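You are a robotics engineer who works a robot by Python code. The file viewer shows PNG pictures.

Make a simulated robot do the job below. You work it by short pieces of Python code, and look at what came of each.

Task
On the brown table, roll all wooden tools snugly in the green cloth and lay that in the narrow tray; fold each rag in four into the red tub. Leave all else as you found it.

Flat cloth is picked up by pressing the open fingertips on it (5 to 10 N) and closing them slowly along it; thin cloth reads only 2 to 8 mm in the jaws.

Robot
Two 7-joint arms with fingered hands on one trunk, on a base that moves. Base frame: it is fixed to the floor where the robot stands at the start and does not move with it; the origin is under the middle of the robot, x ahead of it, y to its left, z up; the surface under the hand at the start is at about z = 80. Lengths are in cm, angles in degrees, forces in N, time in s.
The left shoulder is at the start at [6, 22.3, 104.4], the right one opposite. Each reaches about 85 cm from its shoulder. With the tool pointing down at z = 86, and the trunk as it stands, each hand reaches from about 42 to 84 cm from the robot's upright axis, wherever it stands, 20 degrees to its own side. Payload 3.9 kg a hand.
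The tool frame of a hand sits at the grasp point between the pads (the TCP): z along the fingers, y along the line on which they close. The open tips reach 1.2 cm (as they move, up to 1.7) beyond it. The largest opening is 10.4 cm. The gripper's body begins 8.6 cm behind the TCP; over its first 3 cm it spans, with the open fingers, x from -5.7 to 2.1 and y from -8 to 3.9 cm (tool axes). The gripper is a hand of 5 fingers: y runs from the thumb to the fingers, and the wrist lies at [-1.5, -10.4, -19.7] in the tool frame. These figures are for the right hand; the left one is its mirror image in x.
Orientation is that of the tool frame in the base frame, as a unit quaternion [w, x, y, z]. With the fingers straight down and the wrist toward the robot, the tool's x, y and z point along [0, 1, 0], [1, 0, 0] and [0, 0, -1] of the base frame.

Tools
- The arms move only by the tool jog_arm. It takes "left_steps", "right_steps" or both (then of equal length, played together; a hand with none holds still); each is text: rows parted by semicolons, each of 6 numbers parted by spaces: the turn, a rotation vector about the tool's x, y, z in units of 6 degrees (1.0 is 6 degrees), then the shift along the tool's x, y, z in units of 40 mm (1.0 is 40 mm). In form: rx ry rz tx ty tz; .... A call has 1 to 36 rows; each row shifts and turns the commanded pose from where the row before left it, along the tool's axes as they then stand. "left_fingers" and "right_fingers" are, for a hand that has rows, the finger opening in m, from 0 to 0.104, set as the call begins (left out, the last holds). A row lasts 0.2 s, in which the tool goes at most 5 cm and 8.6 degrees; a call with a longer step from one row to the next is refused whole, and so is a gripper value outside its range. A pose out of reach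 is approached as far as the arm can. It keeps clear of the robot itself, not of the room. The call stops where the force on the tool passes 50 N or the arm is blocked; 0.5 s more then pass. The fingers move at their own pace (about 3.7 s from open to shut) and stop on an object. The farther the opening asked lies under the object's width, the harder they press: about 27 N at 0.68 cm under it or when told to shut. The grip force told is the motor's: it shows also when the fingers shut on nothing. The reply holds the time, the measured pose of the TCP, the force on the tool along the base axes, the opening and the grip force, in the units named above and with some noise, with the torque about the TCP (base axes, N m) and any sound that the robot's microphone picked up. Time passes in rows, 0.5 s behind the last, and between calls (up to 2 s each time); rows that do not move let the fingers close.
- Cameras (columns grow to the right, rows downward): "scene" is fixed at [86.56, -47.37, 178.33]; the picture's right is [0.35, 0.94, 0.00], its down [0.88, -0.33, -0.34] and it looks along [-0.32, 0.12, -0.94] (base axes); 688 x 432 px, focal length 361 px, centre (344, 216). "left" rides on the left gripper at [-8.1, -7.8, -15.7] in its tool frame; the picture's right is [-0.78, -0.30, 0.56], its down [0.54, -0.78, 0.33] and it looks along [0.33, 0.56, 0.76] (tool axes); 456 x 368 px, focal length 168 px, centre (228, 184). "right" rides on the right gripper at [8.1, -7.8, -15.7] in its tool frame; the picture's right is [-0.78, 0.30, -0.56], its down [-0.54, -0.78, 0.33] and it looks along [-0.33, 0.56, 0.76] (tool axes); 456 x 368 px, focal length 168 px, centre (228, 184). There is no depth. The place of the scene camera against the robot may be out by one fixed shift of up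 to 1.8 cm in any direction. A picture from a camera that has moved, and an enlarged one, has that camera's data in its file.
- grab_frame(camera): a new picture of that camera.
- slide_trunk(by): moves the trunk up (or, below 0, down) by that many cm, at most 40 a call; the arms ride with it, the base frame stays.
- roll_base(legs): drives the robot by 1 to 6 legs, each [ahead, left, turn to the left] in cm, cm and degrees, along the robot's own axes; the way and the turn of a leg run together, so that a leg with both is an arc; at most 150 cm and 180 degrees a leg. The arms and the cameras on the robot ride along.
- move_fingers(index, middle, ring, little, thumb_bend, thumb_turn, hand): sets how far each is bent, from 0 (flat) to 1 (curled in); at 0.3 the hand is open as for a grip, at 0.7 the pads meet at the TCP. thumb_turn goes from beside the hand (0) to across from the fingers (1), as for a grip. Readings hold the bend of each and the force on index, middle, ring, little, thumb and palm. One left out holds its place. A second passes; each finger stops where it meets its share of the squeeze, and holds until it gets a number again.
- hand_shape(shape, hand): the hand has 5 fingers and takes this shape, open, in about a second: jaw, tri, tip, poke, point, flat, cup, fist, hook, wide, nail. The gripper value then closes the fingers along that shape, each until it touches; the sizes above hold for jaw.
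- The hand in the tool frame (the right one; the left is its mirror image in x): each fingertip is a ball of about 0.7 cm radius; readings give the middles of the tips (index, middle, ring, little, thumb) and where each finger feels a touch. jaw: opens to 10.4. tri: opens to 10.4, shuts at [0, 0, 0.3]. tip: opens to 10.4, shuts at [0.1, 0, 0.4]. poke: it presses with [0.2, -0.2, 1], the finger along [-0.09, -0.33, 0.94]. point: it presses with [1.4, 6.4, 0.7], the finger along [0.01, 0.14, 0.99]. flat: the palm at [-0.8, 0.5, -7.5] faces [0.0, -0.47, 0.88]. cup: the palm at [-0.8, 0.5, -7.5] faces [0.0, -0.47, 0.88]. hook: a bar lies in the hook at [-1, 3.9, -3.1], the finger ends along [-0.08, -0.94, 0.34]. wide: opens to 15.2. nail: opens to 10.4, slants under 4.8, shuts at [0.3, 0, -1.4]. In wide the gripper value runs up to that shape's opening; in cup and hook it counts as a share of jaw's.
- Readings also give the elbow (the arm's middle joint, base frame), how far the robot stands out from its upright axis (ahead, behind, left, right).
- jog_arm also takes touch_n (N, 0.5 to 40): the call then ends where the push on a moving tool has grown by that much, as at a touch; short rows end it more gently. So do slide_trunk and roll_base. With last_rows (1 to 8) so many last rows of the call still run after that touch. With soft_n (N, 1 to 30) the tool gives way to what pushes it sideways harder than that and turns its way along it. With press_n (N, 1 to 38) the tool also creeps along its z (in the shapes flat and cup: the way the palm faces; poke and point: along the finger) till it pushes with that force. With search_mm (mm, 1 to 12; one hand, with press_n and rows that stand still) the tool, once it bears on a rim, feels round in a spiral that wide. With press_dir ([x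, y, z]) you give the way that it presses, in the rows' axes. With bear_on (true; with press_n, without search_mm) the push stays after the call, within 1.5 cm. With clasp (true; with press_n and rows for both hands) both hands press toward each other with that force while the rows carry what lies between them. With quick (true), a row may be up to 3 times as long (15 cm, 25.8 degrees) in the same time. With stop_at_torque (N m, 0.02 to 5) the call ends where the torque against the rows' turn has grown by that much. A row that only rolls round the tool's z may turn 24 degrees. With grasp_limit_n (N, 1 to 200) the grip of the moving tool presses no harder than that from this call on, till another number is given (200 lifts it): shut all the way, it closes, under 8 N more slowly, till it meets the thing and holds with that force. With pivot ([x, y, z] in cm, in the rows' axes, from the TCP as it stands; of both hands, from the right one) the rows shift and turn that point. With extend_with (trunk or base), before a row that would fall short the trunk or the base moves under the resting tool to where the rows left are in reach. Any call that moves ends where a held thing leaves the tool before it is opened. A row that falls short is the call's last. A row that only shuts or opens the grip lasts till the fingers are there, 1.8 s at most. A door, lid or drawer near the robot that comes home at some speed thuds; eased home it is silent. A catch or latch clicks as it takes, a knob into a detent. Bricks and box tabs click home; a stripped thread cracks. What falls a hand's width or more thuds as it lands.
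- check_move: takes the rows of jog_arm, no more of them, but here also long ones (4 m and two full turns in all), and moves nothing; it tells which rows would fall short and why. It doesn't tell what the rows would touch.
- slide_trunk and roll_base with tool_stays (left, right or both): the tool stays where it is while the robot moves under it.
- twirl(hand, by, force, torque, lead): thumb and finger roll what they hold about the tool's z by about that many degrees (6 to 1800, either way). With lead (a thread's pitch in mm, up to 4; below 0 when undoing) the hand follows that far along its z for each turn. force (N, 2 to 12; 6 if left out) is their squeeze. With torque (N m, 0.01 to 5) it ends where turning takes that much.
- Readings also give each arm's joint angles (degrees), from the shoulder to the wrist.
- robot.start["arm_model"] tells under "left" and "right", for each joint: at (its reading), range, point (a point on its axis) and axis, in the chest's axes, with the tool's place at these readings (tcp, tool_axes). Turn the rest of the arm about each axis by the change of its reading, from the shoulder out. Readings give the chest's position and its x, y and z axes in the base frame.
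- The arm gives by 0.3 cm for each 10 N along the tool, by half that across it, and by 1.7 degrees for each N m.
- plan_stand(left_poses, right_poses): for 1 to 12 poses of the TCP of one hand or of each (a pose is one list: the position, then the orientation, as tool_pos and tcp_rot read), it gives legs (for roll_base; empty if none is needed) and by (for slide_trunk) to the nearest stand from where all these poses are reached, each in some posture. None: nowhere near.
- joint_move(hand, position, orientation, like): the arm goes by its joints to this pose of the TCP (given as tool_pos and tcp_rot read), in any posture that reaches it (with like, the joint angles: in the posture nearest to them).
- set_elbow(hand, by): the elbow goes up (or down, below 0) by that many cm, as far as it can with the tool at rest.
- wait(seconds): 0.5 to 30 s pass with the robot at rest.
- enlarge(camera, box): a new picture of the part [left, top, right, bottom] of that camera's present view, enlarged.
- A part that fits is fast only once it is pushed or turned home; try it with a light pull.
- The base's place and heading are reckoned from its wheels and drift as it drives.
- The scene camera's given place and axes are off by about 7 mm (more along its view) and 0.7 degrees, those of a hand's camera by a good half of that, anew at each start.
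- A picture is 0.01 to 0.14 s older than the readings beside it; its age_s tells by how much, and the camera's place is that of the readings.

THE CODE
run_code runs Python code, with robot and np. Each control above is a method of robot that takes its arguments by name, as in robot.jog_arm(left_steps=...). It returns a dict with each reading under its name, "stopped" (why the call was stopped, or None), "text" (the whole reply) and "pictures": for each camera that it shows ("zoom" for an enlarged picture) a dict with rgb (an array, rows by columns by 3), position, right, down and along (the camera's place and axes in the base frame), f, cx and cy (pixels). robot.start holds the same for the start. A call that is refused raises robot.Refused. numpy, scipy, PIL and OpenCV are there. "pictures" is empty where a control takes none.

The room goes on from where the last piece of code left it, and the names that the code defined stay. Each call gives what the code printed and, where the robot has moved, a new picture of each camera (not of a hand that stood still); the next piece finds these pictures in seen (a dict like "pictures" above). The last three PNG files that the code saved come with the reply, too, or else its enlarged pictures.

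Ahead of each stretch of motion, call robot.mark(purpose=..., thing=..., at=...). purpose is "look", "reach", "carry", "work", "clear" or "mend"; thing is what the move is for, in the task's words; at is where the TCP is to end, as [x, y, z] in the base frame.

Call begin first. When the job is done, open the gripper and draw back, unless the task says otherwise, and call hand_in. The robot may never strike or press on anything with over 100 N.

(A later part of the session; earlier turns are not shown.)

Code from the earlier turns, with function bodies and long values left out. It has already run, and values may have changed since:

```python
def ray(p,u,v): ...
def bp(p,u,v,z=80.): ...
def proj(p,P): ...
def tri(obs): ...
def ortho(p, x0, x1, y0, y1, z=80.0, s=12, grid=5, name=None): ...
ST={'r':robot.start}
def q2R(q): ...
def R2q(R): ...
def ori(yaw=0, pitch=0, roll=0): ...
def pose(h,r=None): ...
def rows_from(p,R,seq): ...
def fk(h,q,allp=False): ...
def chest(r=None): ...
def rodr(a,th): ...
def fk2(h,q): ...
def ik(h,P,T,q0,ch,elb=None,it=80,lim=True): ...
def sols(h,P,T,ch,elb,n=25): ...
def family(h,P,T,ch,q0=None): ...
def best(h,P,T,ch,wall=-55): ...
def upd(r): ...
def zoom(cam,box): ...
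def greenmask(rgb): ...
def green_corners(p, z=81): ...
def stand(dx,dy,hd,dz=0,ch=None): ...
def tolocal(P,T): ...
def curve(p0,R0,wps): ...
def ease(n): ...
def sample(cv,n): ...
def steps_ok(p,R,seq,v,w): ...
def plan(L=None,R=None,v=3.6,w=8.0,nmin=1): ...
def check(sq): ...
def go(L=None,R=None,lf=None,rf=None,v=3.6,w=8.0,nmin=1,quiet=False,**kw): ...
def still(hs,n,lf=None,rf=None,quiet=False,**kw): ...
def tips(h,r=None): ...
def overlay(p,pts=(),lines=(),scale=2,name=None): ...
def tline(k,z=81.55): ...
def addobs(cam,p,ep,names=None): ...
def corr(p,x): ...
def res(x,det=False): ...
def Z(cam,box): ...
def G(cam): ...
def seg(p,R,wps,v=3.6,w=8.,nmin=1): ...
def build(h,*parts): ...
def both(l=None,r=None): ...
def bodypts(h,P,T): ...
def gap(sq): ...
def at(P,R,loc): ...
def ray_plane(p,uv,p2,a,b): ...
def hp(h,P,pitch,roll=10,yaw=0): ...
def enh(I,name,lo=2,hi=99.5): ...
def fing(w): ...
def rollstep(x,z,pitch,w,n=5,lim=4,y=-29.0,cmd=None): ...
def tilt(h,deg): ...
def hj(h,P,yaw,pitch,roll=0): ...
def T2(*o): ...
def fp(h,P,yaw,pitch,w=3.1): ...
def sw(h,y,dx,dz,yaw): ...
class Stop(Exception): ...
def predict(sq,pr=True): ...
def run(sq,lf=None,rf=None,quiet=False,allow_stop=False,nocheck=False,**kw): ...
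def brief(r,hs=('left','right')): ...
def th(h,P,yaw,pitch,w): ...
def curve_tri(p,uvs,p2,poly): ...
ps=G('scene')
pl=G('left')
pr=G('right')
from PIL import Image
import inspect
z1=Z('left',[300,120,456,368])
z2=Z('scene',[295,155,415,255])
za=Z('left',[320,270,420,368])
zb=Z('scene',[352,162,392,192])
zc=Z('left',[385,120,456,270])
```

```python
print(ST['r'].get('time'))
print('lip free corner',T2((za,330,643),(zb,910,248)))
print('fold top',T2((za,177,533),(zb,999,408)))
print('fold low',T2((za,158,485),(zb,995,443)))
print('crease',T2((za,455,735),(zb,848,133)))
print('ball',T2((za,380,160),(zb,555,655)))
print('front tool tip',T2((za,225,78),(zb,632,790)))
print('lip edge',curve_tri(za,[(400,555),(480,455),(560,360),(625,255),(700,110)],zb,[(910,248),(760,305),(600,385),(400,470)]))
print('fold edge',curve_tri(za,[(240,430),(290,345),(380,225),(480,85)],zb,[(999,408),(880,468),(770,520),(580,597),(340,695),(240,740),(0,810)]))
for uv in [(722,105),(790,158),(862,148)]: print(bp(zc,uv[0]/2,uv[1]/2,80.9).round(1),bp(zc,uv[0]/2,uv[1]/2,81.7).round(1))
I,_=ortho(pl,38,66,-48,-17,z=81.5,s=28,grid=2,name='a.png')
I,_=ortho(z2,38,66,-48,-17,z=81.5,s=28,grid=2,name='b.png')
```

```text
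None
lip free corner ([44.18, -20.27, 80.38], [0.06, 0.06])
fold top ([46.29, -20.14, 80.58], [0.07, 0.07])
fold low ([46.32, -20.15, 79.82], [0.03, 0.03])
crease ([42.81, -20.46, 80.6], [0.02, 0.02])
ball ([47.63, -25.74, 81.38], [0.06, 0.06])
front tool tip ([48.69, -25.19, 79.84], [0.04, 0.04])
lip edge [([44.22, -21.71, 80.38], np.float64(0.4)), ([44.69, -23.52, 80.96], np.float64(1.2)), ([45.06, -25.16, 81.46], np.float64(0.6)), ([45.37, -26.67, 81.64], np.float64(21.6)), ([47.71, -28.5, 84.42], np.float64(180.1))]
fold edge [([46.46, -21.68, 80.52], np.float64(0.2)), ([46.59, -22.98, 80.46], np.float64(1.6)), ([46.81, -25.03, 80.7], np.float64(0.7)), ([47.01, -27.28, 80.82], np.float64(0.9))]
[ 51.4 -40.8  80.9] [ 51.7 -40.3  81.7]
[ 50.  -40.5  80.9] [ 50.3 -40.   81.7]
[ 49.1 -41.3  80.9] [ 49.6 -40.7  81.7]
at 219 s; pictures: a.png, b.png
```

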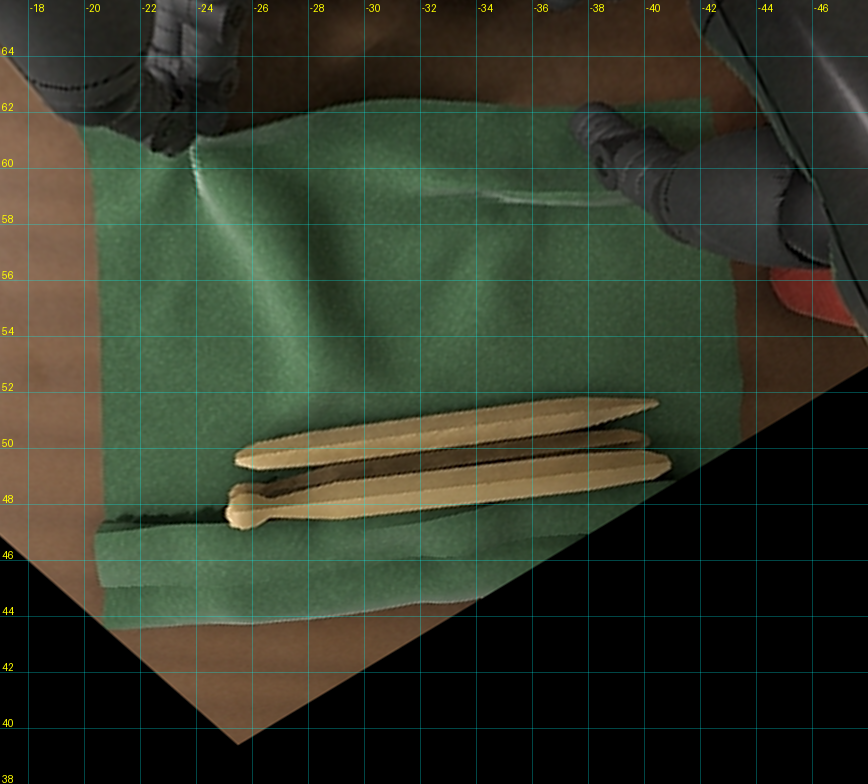

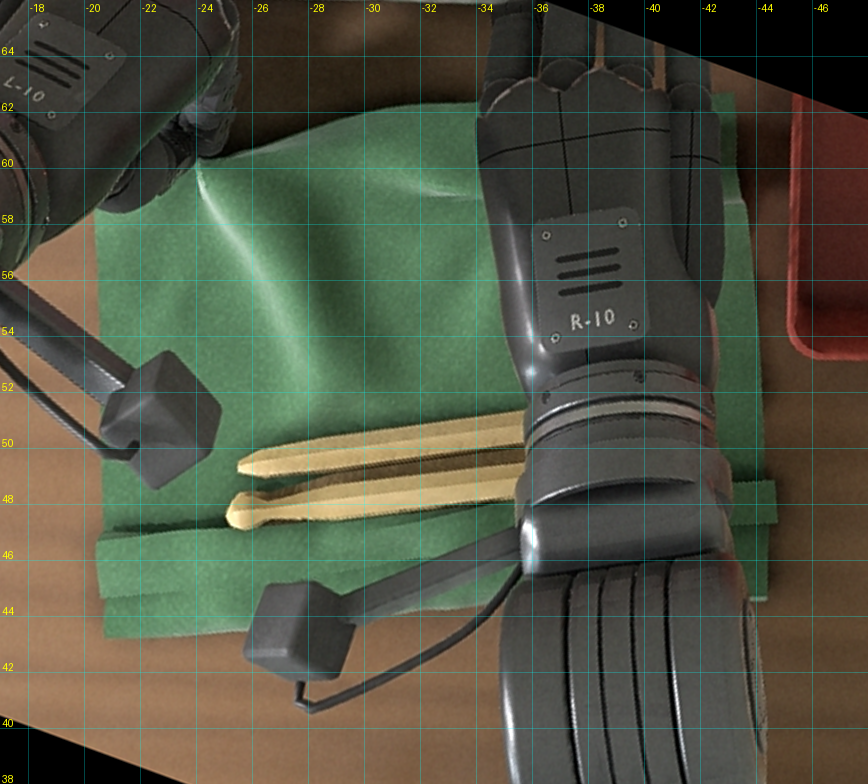

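```python
pL,RL=pose('left');pR,RR=pose('right')
for yl,yr,pt in ((-6,6,-4),(-3,8,-4),(0,8,-4),(-8,2,-4)):
    Lh=(np.array([46.0,-23.3,85.5]),ori(yl,pt,0)); Rh=(np.array([47.8,-42.6,85.5]),ori(yr,pt,0))
    sq=plan(L=[(pL+[-.5,0,4],None),Lh],R=[(pR+[-1,0,4.5],None),(np.array([53,-38.8,87.]),None),Rh])
    print(yl,yr,pt,gap(sq));predict(sq)
print(check(sq))
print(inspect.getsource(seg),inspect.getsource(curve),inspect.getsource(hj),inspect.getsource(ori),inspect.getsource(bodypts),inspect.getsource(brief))
```

```text
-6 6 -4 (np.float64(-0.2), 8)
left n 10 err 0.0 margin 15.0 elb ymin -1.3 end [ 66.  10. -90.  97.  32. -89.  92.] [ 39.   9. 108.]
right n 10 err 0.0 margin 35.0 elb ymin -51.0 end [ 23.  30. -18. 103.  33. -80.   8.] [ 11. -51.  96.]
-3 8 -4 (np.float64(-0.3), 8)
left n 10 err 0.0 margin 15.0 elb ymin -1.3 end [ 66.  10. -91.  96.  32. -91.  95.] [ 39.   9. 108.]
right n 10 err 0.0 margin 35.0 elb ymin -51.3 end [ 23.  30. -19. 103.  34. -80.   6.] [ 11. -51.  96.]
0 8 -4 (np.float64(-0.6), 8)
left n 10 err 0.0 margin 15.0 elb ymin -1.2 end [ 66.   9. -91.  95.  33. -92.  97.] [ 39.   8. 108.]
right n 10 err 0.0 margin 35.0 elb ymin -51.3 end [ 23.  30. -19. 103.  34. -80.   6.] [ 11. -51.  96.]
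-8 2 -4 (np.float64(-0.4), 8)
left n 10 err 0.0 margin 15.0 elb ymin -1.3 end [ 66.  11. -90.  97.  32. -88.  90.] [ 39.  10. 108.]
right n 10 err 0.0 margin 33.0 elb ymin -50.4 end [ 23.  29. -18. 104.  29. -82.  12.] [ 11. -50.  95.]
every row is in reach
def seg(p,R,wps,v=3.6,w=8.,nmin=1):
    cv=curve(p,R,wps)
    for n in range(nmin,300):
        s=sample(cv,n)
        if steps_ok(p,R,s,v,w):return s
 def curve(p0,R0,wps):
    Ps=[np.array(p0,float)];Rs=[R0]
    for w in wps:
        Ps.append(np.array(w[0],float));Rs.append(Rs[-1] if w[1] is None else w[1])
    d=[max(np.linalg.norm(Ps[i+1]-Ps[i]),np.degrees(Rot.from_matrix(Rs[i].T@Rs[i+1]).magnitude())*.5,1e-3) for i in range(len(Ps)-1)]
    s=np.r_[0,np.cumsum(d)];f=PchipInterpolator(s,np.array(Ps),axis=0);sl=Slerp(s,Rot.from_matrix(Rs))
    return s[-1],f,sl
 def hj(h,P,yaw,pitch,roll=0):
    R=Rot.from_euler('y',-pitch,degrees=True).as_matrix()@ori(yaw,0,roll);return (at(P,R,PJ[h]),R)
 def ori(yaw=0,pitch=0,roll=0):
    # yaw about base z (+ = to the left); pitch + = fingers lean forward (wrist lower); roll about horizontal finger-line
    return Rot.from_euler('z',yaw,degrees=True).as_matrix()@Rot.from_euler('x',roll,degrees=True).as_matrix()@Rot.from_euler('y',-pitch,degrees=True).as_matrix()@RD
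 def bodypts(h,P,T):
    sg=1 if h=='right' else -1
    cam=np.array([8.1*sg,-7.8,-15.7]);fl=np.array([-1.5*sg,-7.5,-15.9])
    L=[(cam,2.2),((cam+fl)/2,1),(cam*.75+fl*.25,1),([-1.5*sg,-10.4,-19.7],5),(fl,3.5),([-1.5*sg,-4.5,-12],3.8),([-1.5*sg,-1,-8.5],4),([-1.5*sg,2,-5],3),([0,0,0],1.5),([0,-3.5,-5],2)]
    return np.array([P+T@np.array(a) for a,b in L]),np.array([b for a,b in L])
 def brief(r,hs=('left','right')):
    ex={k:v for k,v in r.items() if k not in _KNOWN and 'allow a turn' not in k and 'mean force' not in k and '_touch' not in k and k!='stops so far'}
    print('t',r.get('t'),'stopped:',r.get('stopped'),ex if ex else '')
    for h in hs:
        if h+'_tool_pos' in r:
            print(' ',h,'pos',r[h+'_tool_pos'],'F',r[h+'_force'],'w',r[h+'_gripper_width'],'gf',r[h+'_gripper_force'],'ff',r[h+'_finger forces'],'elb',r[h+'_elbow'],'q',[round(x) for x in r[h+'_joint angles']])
at 219 s; pictures: scene
```

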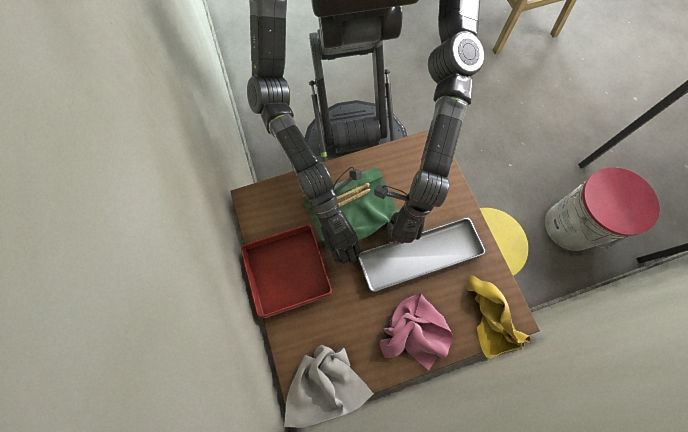

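```python
pL,RL=pose('left');pR,RR=pose('right')
Lh=(np.array([46.0,-23.2,85.0]),ori(-12,-4,0)); Rh=(np.array([47.8,-42.7,85.0]),ori(8,-4,0))
l=build('left',([(pL+[.4,0,-.5],None)],dict(nmin=3)),3,([(pL+[0,.3,4],None),(np.array([53,-21.5,86.5]),ori(-18,-12,0)),Lh],dict(nmin=10)))
r=build('right',([(pR+[-.8,0,4.5],None),(np.array([53,-38.8,87.]),ori(9,4,0)),Rh],dict(nmin=16)))
sq=both(l,r);print(gap(sq),len(l),len(r))
robot.mark(purpose='mend',thing='green cloth',at=[46.0,-23.2,85.0])
run(sq,lf=2.9,rf=2.6)
pl=G('left');pr=G('right');zs=Z('scene',[295,155,415,255])
overlay(pl,name='a.png');overlay(pr,name='b.png');overlay(zs,name='c.png');
```

```text
(np.float64(1.5), 13) 16 16
t 223.3 stopped: None 
  left pos [45.99, -23.19, 84.93] F [0.5, 0.2, 0.2] w 3.13 gf 0.0 ff [0.0, 0.0, 0.1, 0.1, 0.1, 0.0] elb [38.6, 10.5, 107.0] q [65, 12, -89, 98, 31, -86, 86]
  right pos [47.81, -42.68, 84.84] F [-0.8, -0.1, -0.1] w 2.81 gf 0.1 ff [0.0, 0.0, 0.1, 0.1, 0.0, 0.0] elb [10.8, -50.8, 95.2] q [22, 29, -18, 103, 33, -79, 5]
at 223 s; pictures: scene, right, left, a.png, b.png, c.png
```

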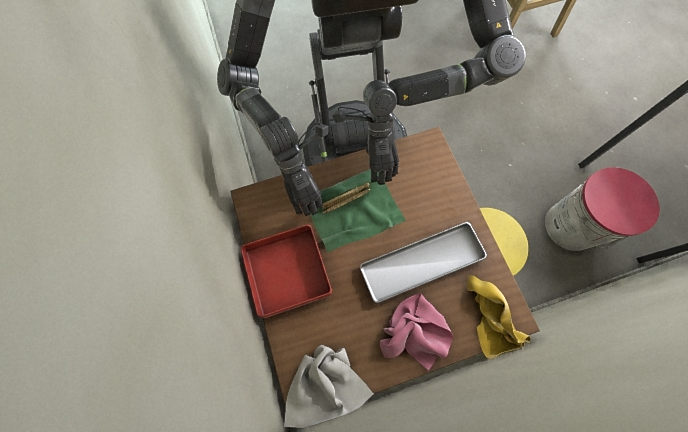

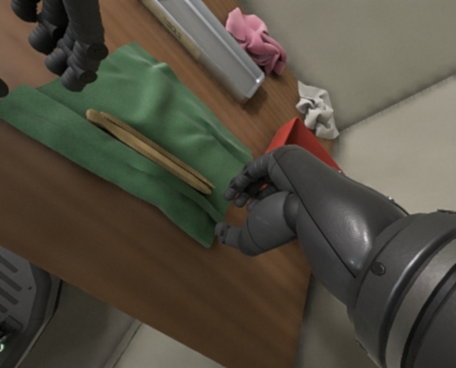

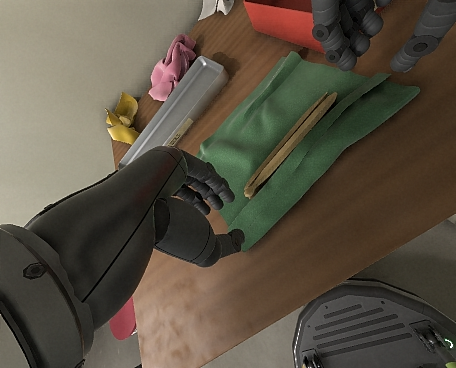

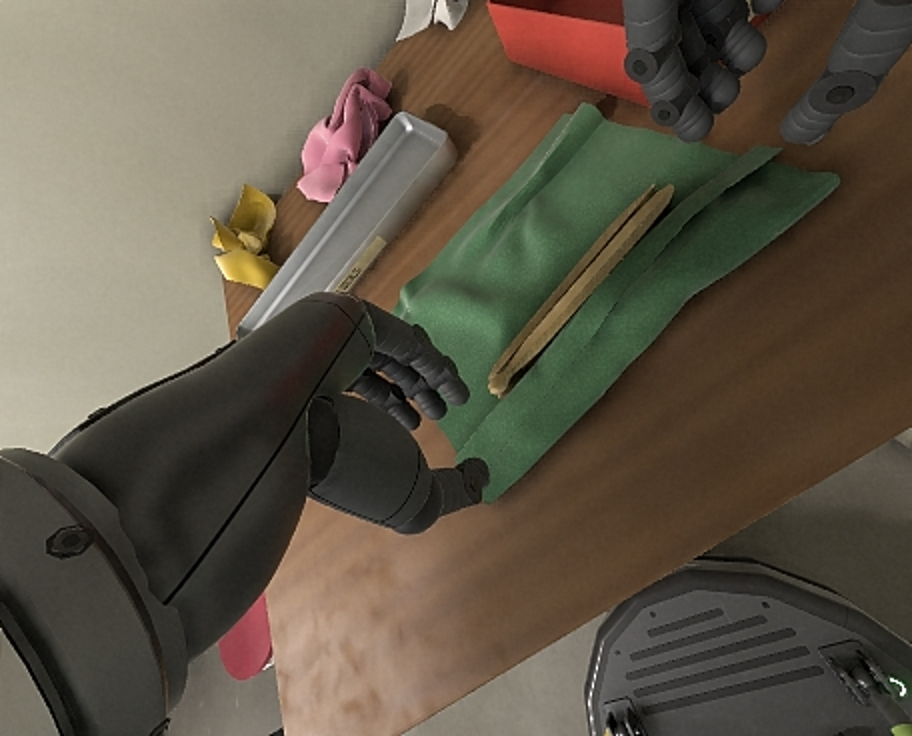

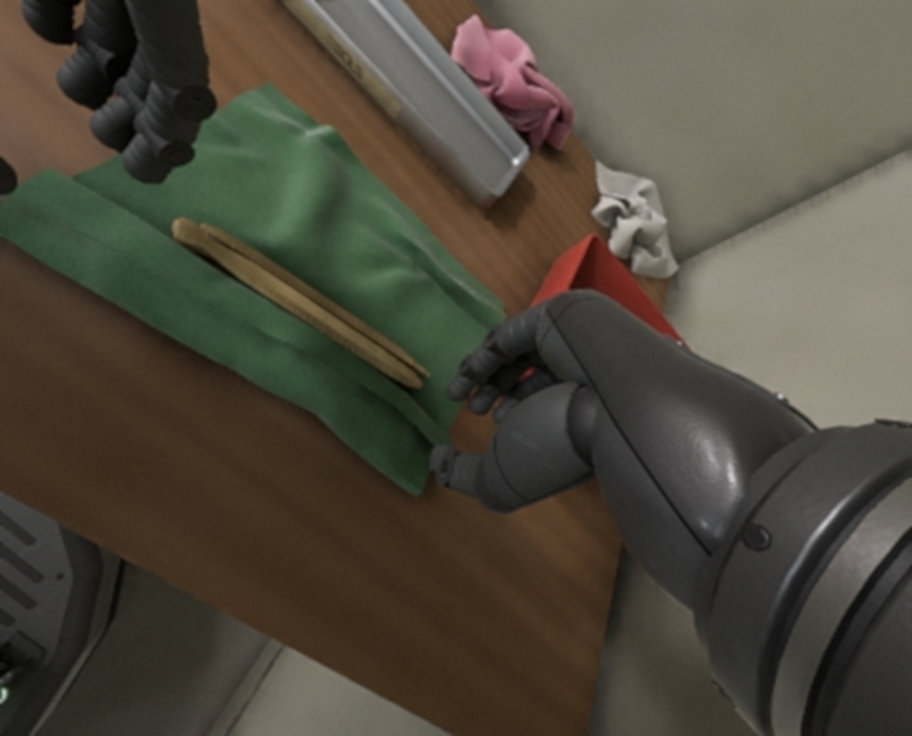

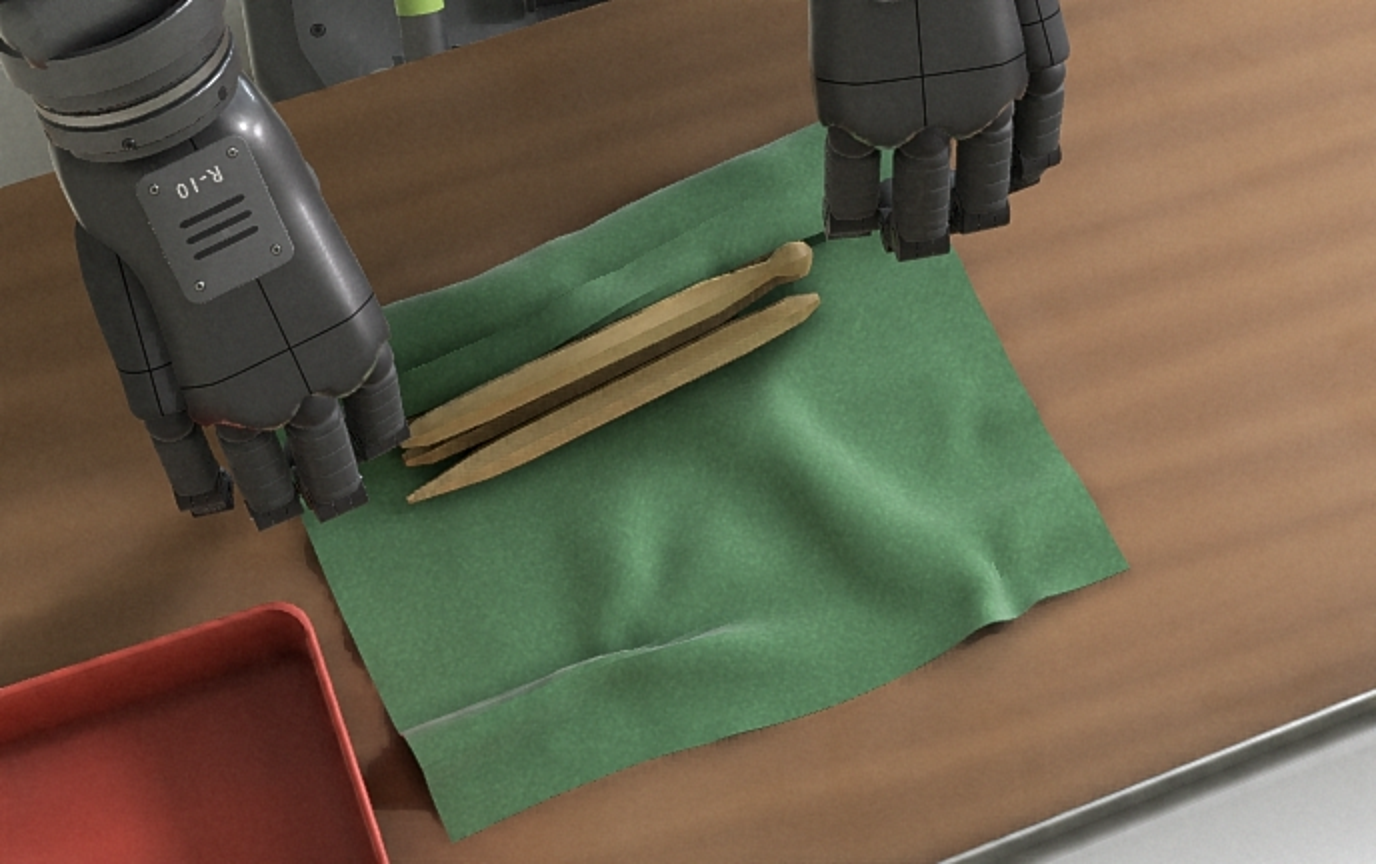

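```python
z1=Z('left',[300,50,430,155]); z2=Z('right',[150,170,250,255]); z3=Z('right',[0,70,110,160]); z4=Z('left',[205,170,305,255])
A=Image.new('RGB',(1824,736));A.paste(overlay(z1),(0,0));A.paste(overlay(z2),(912,0));A.save('a.png')
A=Image.new('RGB',(1824,736));A.paste(overlay(z4),(0,0));A.paste(overlay(z3),(912,0));A.save('b.png')
print(z1['rgb'].shape,z2['rgb'].shape,z3['rgb'].shape,z4['rgb'].shape)
```

```text
(368, 456, 3) (368, 456, 3) (368, 456, 3) (368, 456, 3)
at 223 s; pictures: a.png, b.png
```

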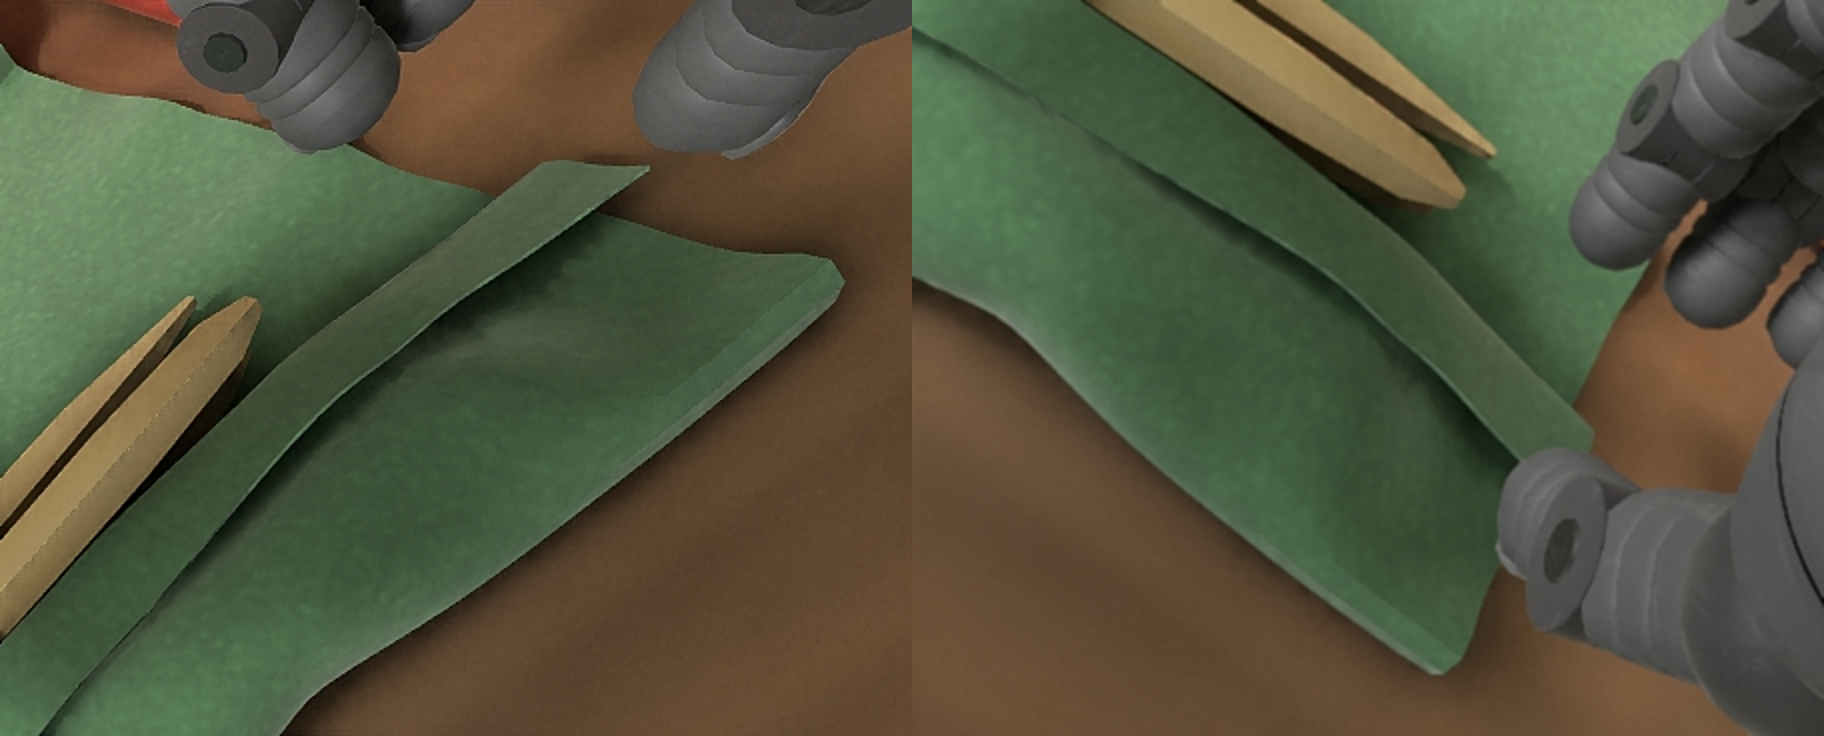

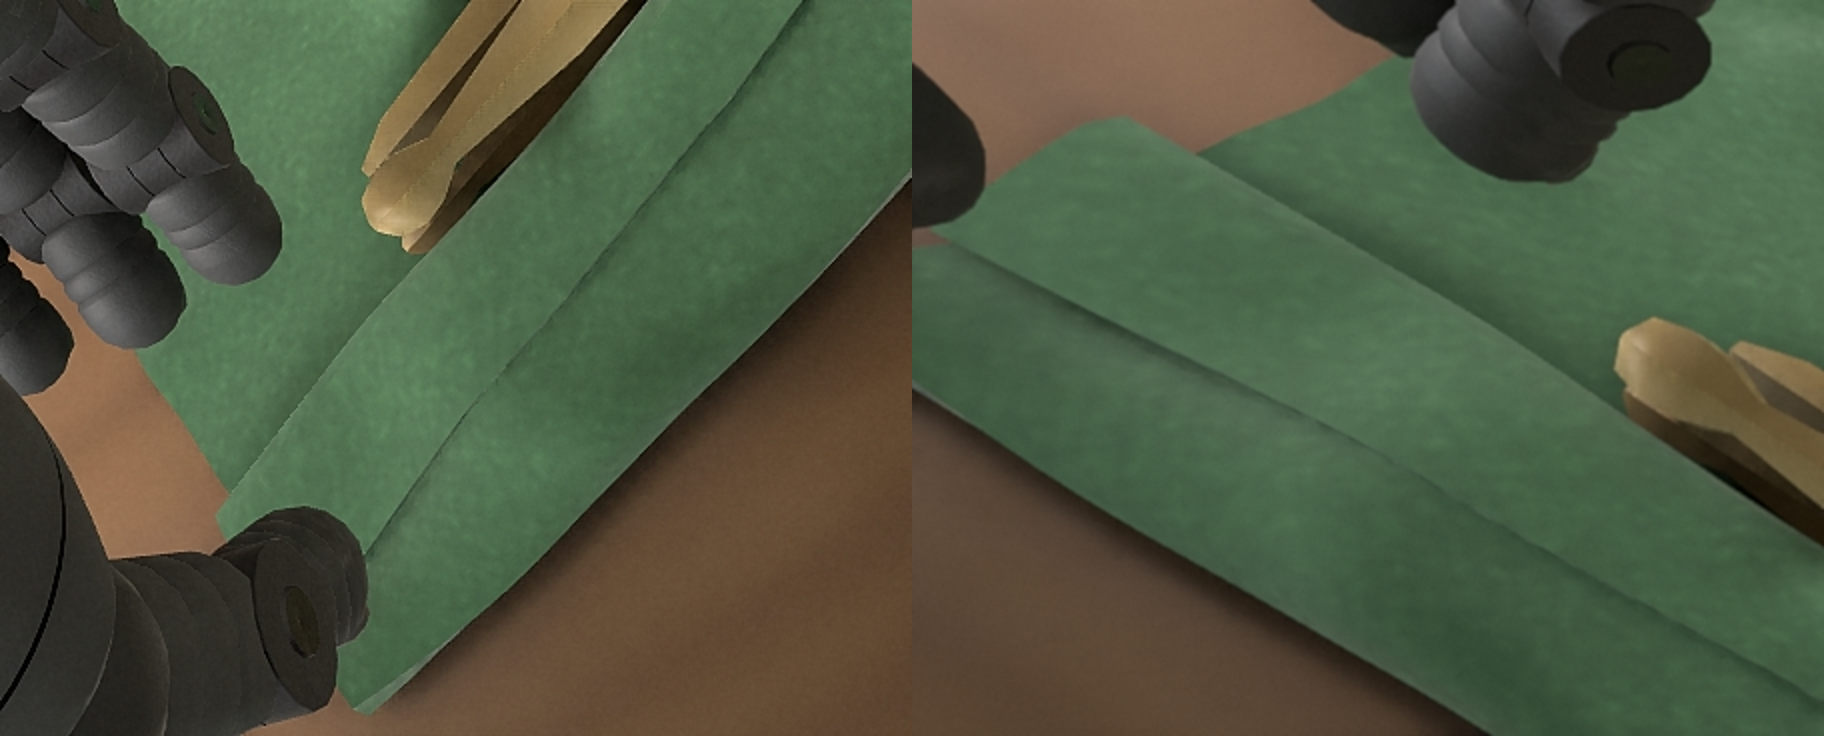

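```python
o=912
print('R fold corner',T2((z1,545,161),(z2,1594-o,432)))
print('R crease corner',T2((z1,842,280),(z2,1448-o,672)))
print('R top tool tip',T2((z1,253,300),(z2,1460-o,198)),'front tip',T2((z1,190,298),(z2,1493-o,153)))
print('R lip edge',curve_tri(z2,[(1515-o,455),(1430-o,365),(1340-o,285),(1230-o,215)],z1,[(650,170),(560,235),(440,318),(325,412),(200,550),(45,730)]))
print('R fold edge',curve_tri(z2,[(1560-o,395),(1490-o,330),(1410-o,245),(1300-o,160)],z1,[(545,161),(490,200),(390,280),(270,372),(130,500),(0,635)]))
print('L fold corner',T2((z4,218,515),(z3,1120-o,118)))
print('L ball',T2((z4,385,215),(z3,1635-o,345)))
print('L lip edge',curve_tri(z4,[(370,552),(430,460),(500,378),(600,265),(720,115)],z3,[(925-o,232),(1100-o,318),(1300-o,412),(1500-o,525),(1820-o,705)]))
print('L fold edge',curve_tri(z4,[(260,455),(340,350),(420,260),(520,160)],z3,[(1120-o,118),(1300-o,215),(1500-o,335),(1650-o,430),(1820-o,545)]))
print('L crease',curve_tri(z4,[(385,700),(500,598),(640,455)],z3,[(912-o,385),(1100-o,505),(1300-o,622),(1490-o,735)]))
print('thumb R',T2((z1,690,105),(z2,1550-o,497)),tips('right')[4],'index R',T2((z1,330,100),(z2,1620-o,222)),tips('right')[0])
print(tips('left'))
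```

```text
R fold corner ([48.58, -44.68, 81.0], [0.0, 0.0])
R crease corner ([44.34, -44.51, 80.8], [0.01, 0.01])
R top tool tip ([49.56, -40.4, 82.35], [0.0, 0.0]) front tip ([51.22, -40.75, 81.14], [0.0, 0.0])
R lip edge [([47.38, -43.6, 81.24], np.float64(0.2)), ([47.51, -41.58, 81.64], np.float64(0.2)), ([47.58, -39.78, 81.76], np.float64(0.2)), ([47.46, -37.97, 81.58], np.float64(0.2))]
R fold edge [([48.62, -43.78, 81.2], np.float64(0.2)), ([48.58, -42.13, 81.54], np.float64(0.1)), ([48.96, -40.42, 81.3], np.float64(0.3)), ([48.35, -38.17, 82.5], np.float64(0.1))]
L fold corner ([46.49, -20.45, 81.4], [0.0, 0.0])
L ball ([47.73, -25.55, 82.48], [0.0, 0.0])
L lip edge [([45.16, -21.49, 79.54], np.float64(3.6)), ([45.29, -23.44, 80.54], np.float64(0.2)), ([45.55, -25.01, 80.48], np.float64(0.1)), ([46.19, -27.07, 79.58], np.float64(1.3)), ([45.71, -29.81, 82.04], np.float64(1.8))]
L fold edge [([46.69, -21.61, 81.54], np.float64(0.1)), ([46.65, -23.86, 82.46], np.float64(0.3)), ([47.39, -25.31, 81.34], np.float64(0.1)), ([48.3, -27.2, 79.68], np.float64(0.2))]
L crease [([43.32, -20.41, 79.5], np.float64(44.3)), ([43.33, -22.9, 79.82], np.float64(0.3)), ([43.42, -25.93, 80.58], np.float64(0.1))]
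thumb R ([45.89, -42.94, 84.62], [0.01, 0.01]) [ 45.70509861 -42.9578888   84.68910952] index R ([49.85, -42.04, 84.31], [0.0, 0.0]) [ 49.72109882 -41.85337868  84.3768602 ]
[[ 47.96900588 -24.17155509  84.37992243]
 [ 48.33416356 -22.57237404  84.42767007]
 [ 48.65212672 -20.86129517  84.78095257]
 [ 49.30975694 -19.62898783  85.97637765]
 [ 43.69675944 -22.78677199  84.7616109 ]]
at 223 s; pictures: none, as the robot has not moved
```

```python
robot.mark(purpose='reach',thing='green cloth',at=[46.2,-22.8,81.6])
go(L=[(np.array([46.2,-22.8,83.3]),None),(np.array([46.2,-22.8,81.75]),None)],R=[(np.array([47.8,-42.8,83.3]),None),(np.array([47.8,-42.8,81.75]),None)],v=1.2)
robot.mark(purpose='work',thing='green cloth',at=[44.2,-10.8,81.5])
d=np.array([-2.0,12,0])
l=build('left',4,([(pose('left')[0]+d,None)],dict(v=1.3)));r=build('right',4,([(pose('right')[0]+d,None)],dict(v=1.3)))
run(both(l,r),press_n=3)
pl=G('left');pr=G('right');zs=Z('scene',[320,140,440,240])
overlay(pl,name='a.png');overlay(pr,name='b.png');overlay(zs,name='c.png');print(tips('left'),tips('right'))
```

```text
t 224.5 stopped: None 
  left pos [46.2, -22.82, 81.77] F [0.4, 0.2, 0.5] w 3.13 gf 0.0 ff [0.0, 0.1, 0.0, 0.1, 0.0, 0.1] elb [37.8, 10.8, 105.5] q [62, 13, -91, 95, 28, -82, 86]
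  right pos [47.77, -42.76, 81.77] F [-0.5, 0.0, 0.1] w 2.81 gf 0.0 ff [0.1, 0.0, 0.0, 0.0, 0.0, 0.0] elb [9.9, -50.3, 94.5] q [20, 29, -18, 100, 32, -74, 4]
t 228.0 stopped: None 
  left pos [44.07, -10.68, 81.32] F [0.7, -0.1, 2.0] w 1.92 gf 1.1 ff [0.1, 0.0, 0.0, 0.0, 0.0, 0.1] elb [35.3, 22.7, 105.8] q [58, 34, -91, 115, 24, -80, 86]
  right pos [45.66, -30.77, 81.24] F [-0.3, -0.9, 3.5] w 1.97 gf 1.0 ff [0.1, 0.1, 0.0, 0.0, 0.1, 0.1] elb [10.2, -44.5, 91.7] q [17, 18, -28, 108, 16, -80, 16]
[[ 45.51322629 -11.54128689  80.93492497]
 [ 45.89521225  -9.91517291  80.84751743]
 [ 45.769478    -8.16246954  81.18578032]
 [ 46.24889358  -6.77788553  82.36212542]
 [ 42.29541312 -10.32364095  81.07989663]] [[ 46.93858642 -29.95198055  80.78993229]
 [ 47.34162438 -31.60291579  80.75287504]
 [ 47.18591283 -33.31843666  81.21853808]
 [ 47.55304891 -34.72986383  82.35312367]
 [ 43.95019779 -30.99132522  81.21782948]]
at 228 s; pictures: scene, right, left, a.png, b.png, c.png
```

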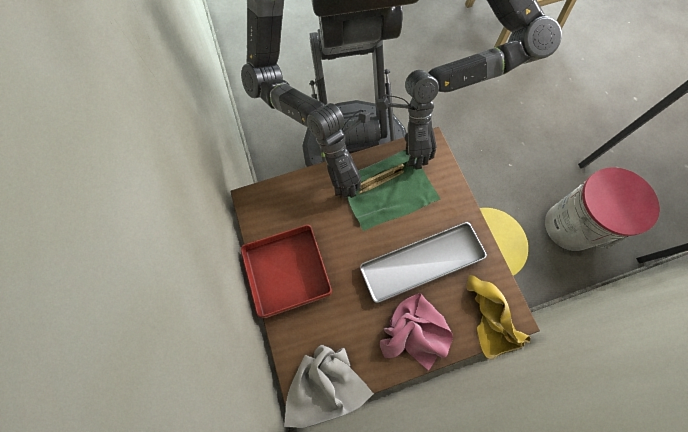

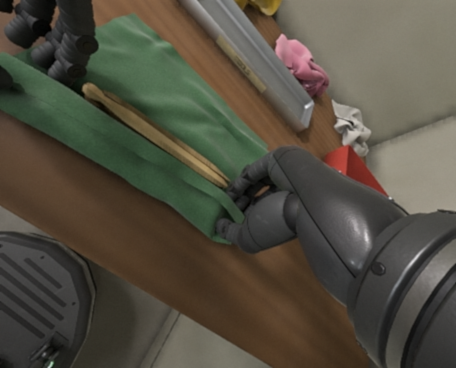

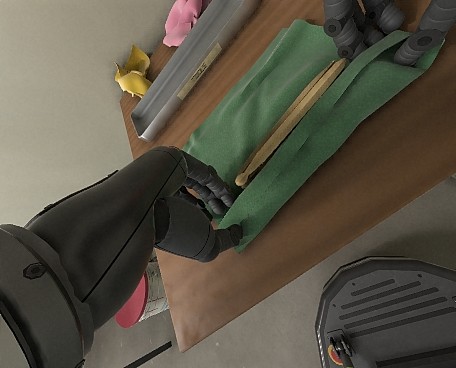

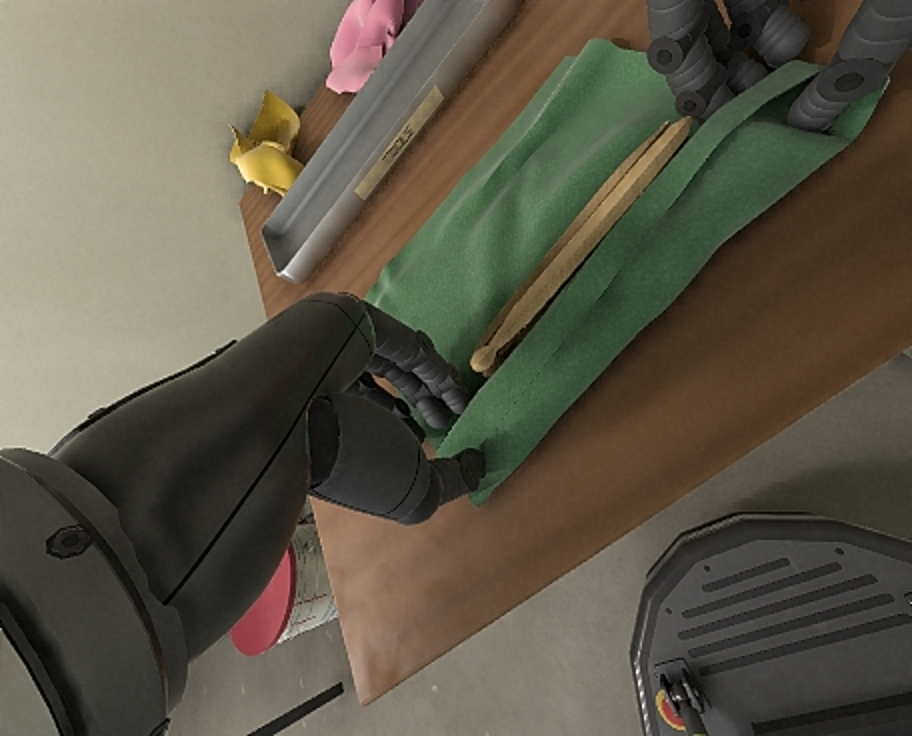

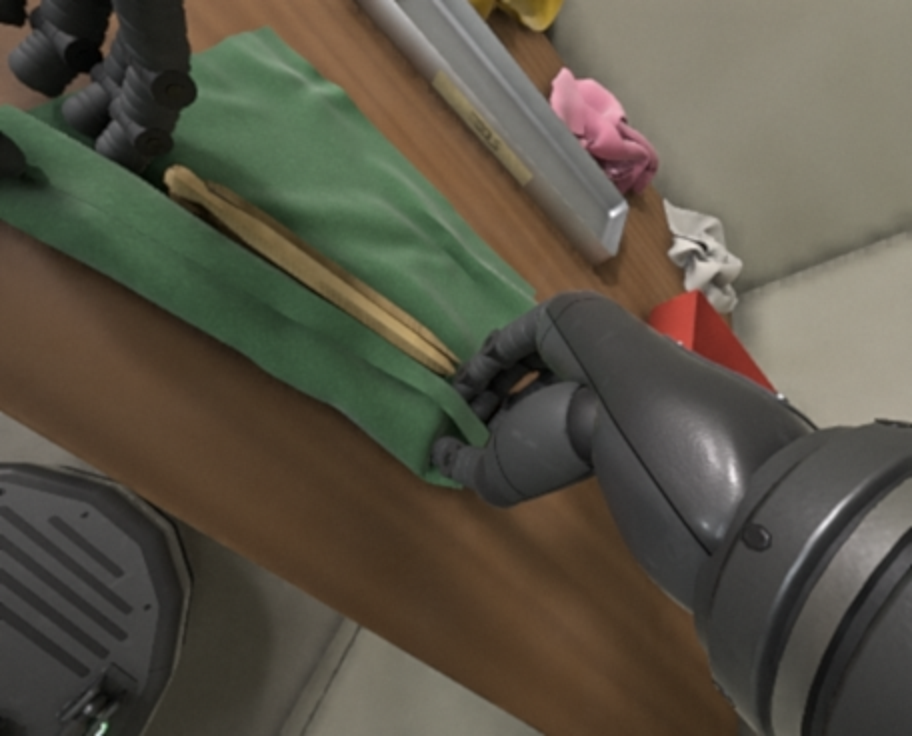

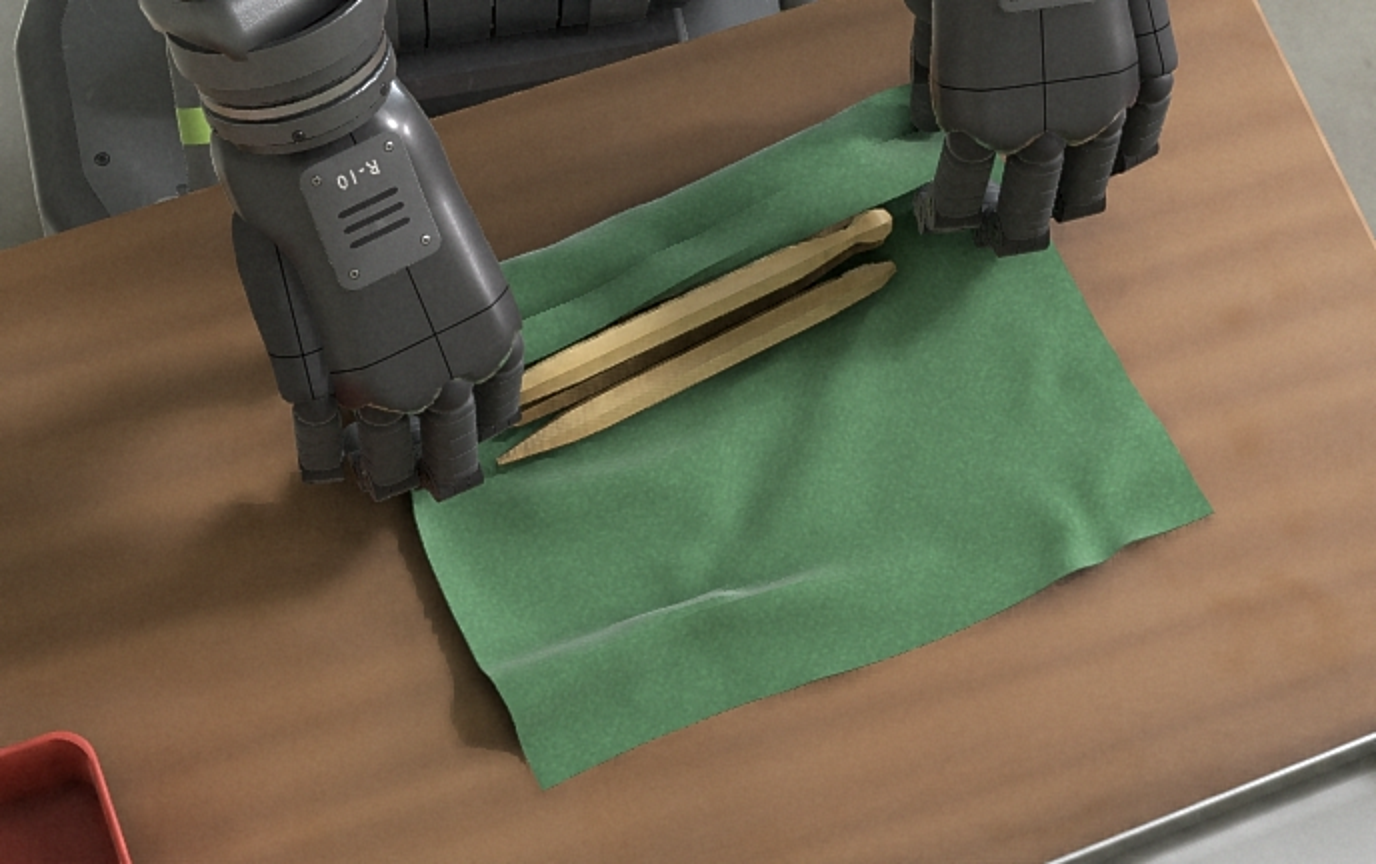

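```python
z1=Z('left',[335,10,456,108]); z2=Z('right',[180,175,270,250]); z3=Z('right',[0,40,110,130]); z4=Z('left',[190,175,290,258])
A=Image.new('RGB',(1824,736));A.paste(overlay(z1),(0,0));A.paste(overlay(z2),(912,0));A.save('a.png')
A=Image.new('RGB',(1824,736));A.paste(overlay(z4),(0,0));A.paste(overlay(z3),(912,0));A.save('b.png')
I,_=ortho(zs,36,64,-36,-5,z=81,s=28,grid=2,name='c.png')
```

```text
at 228 s; pictures: a.png, b.png, c.png
```

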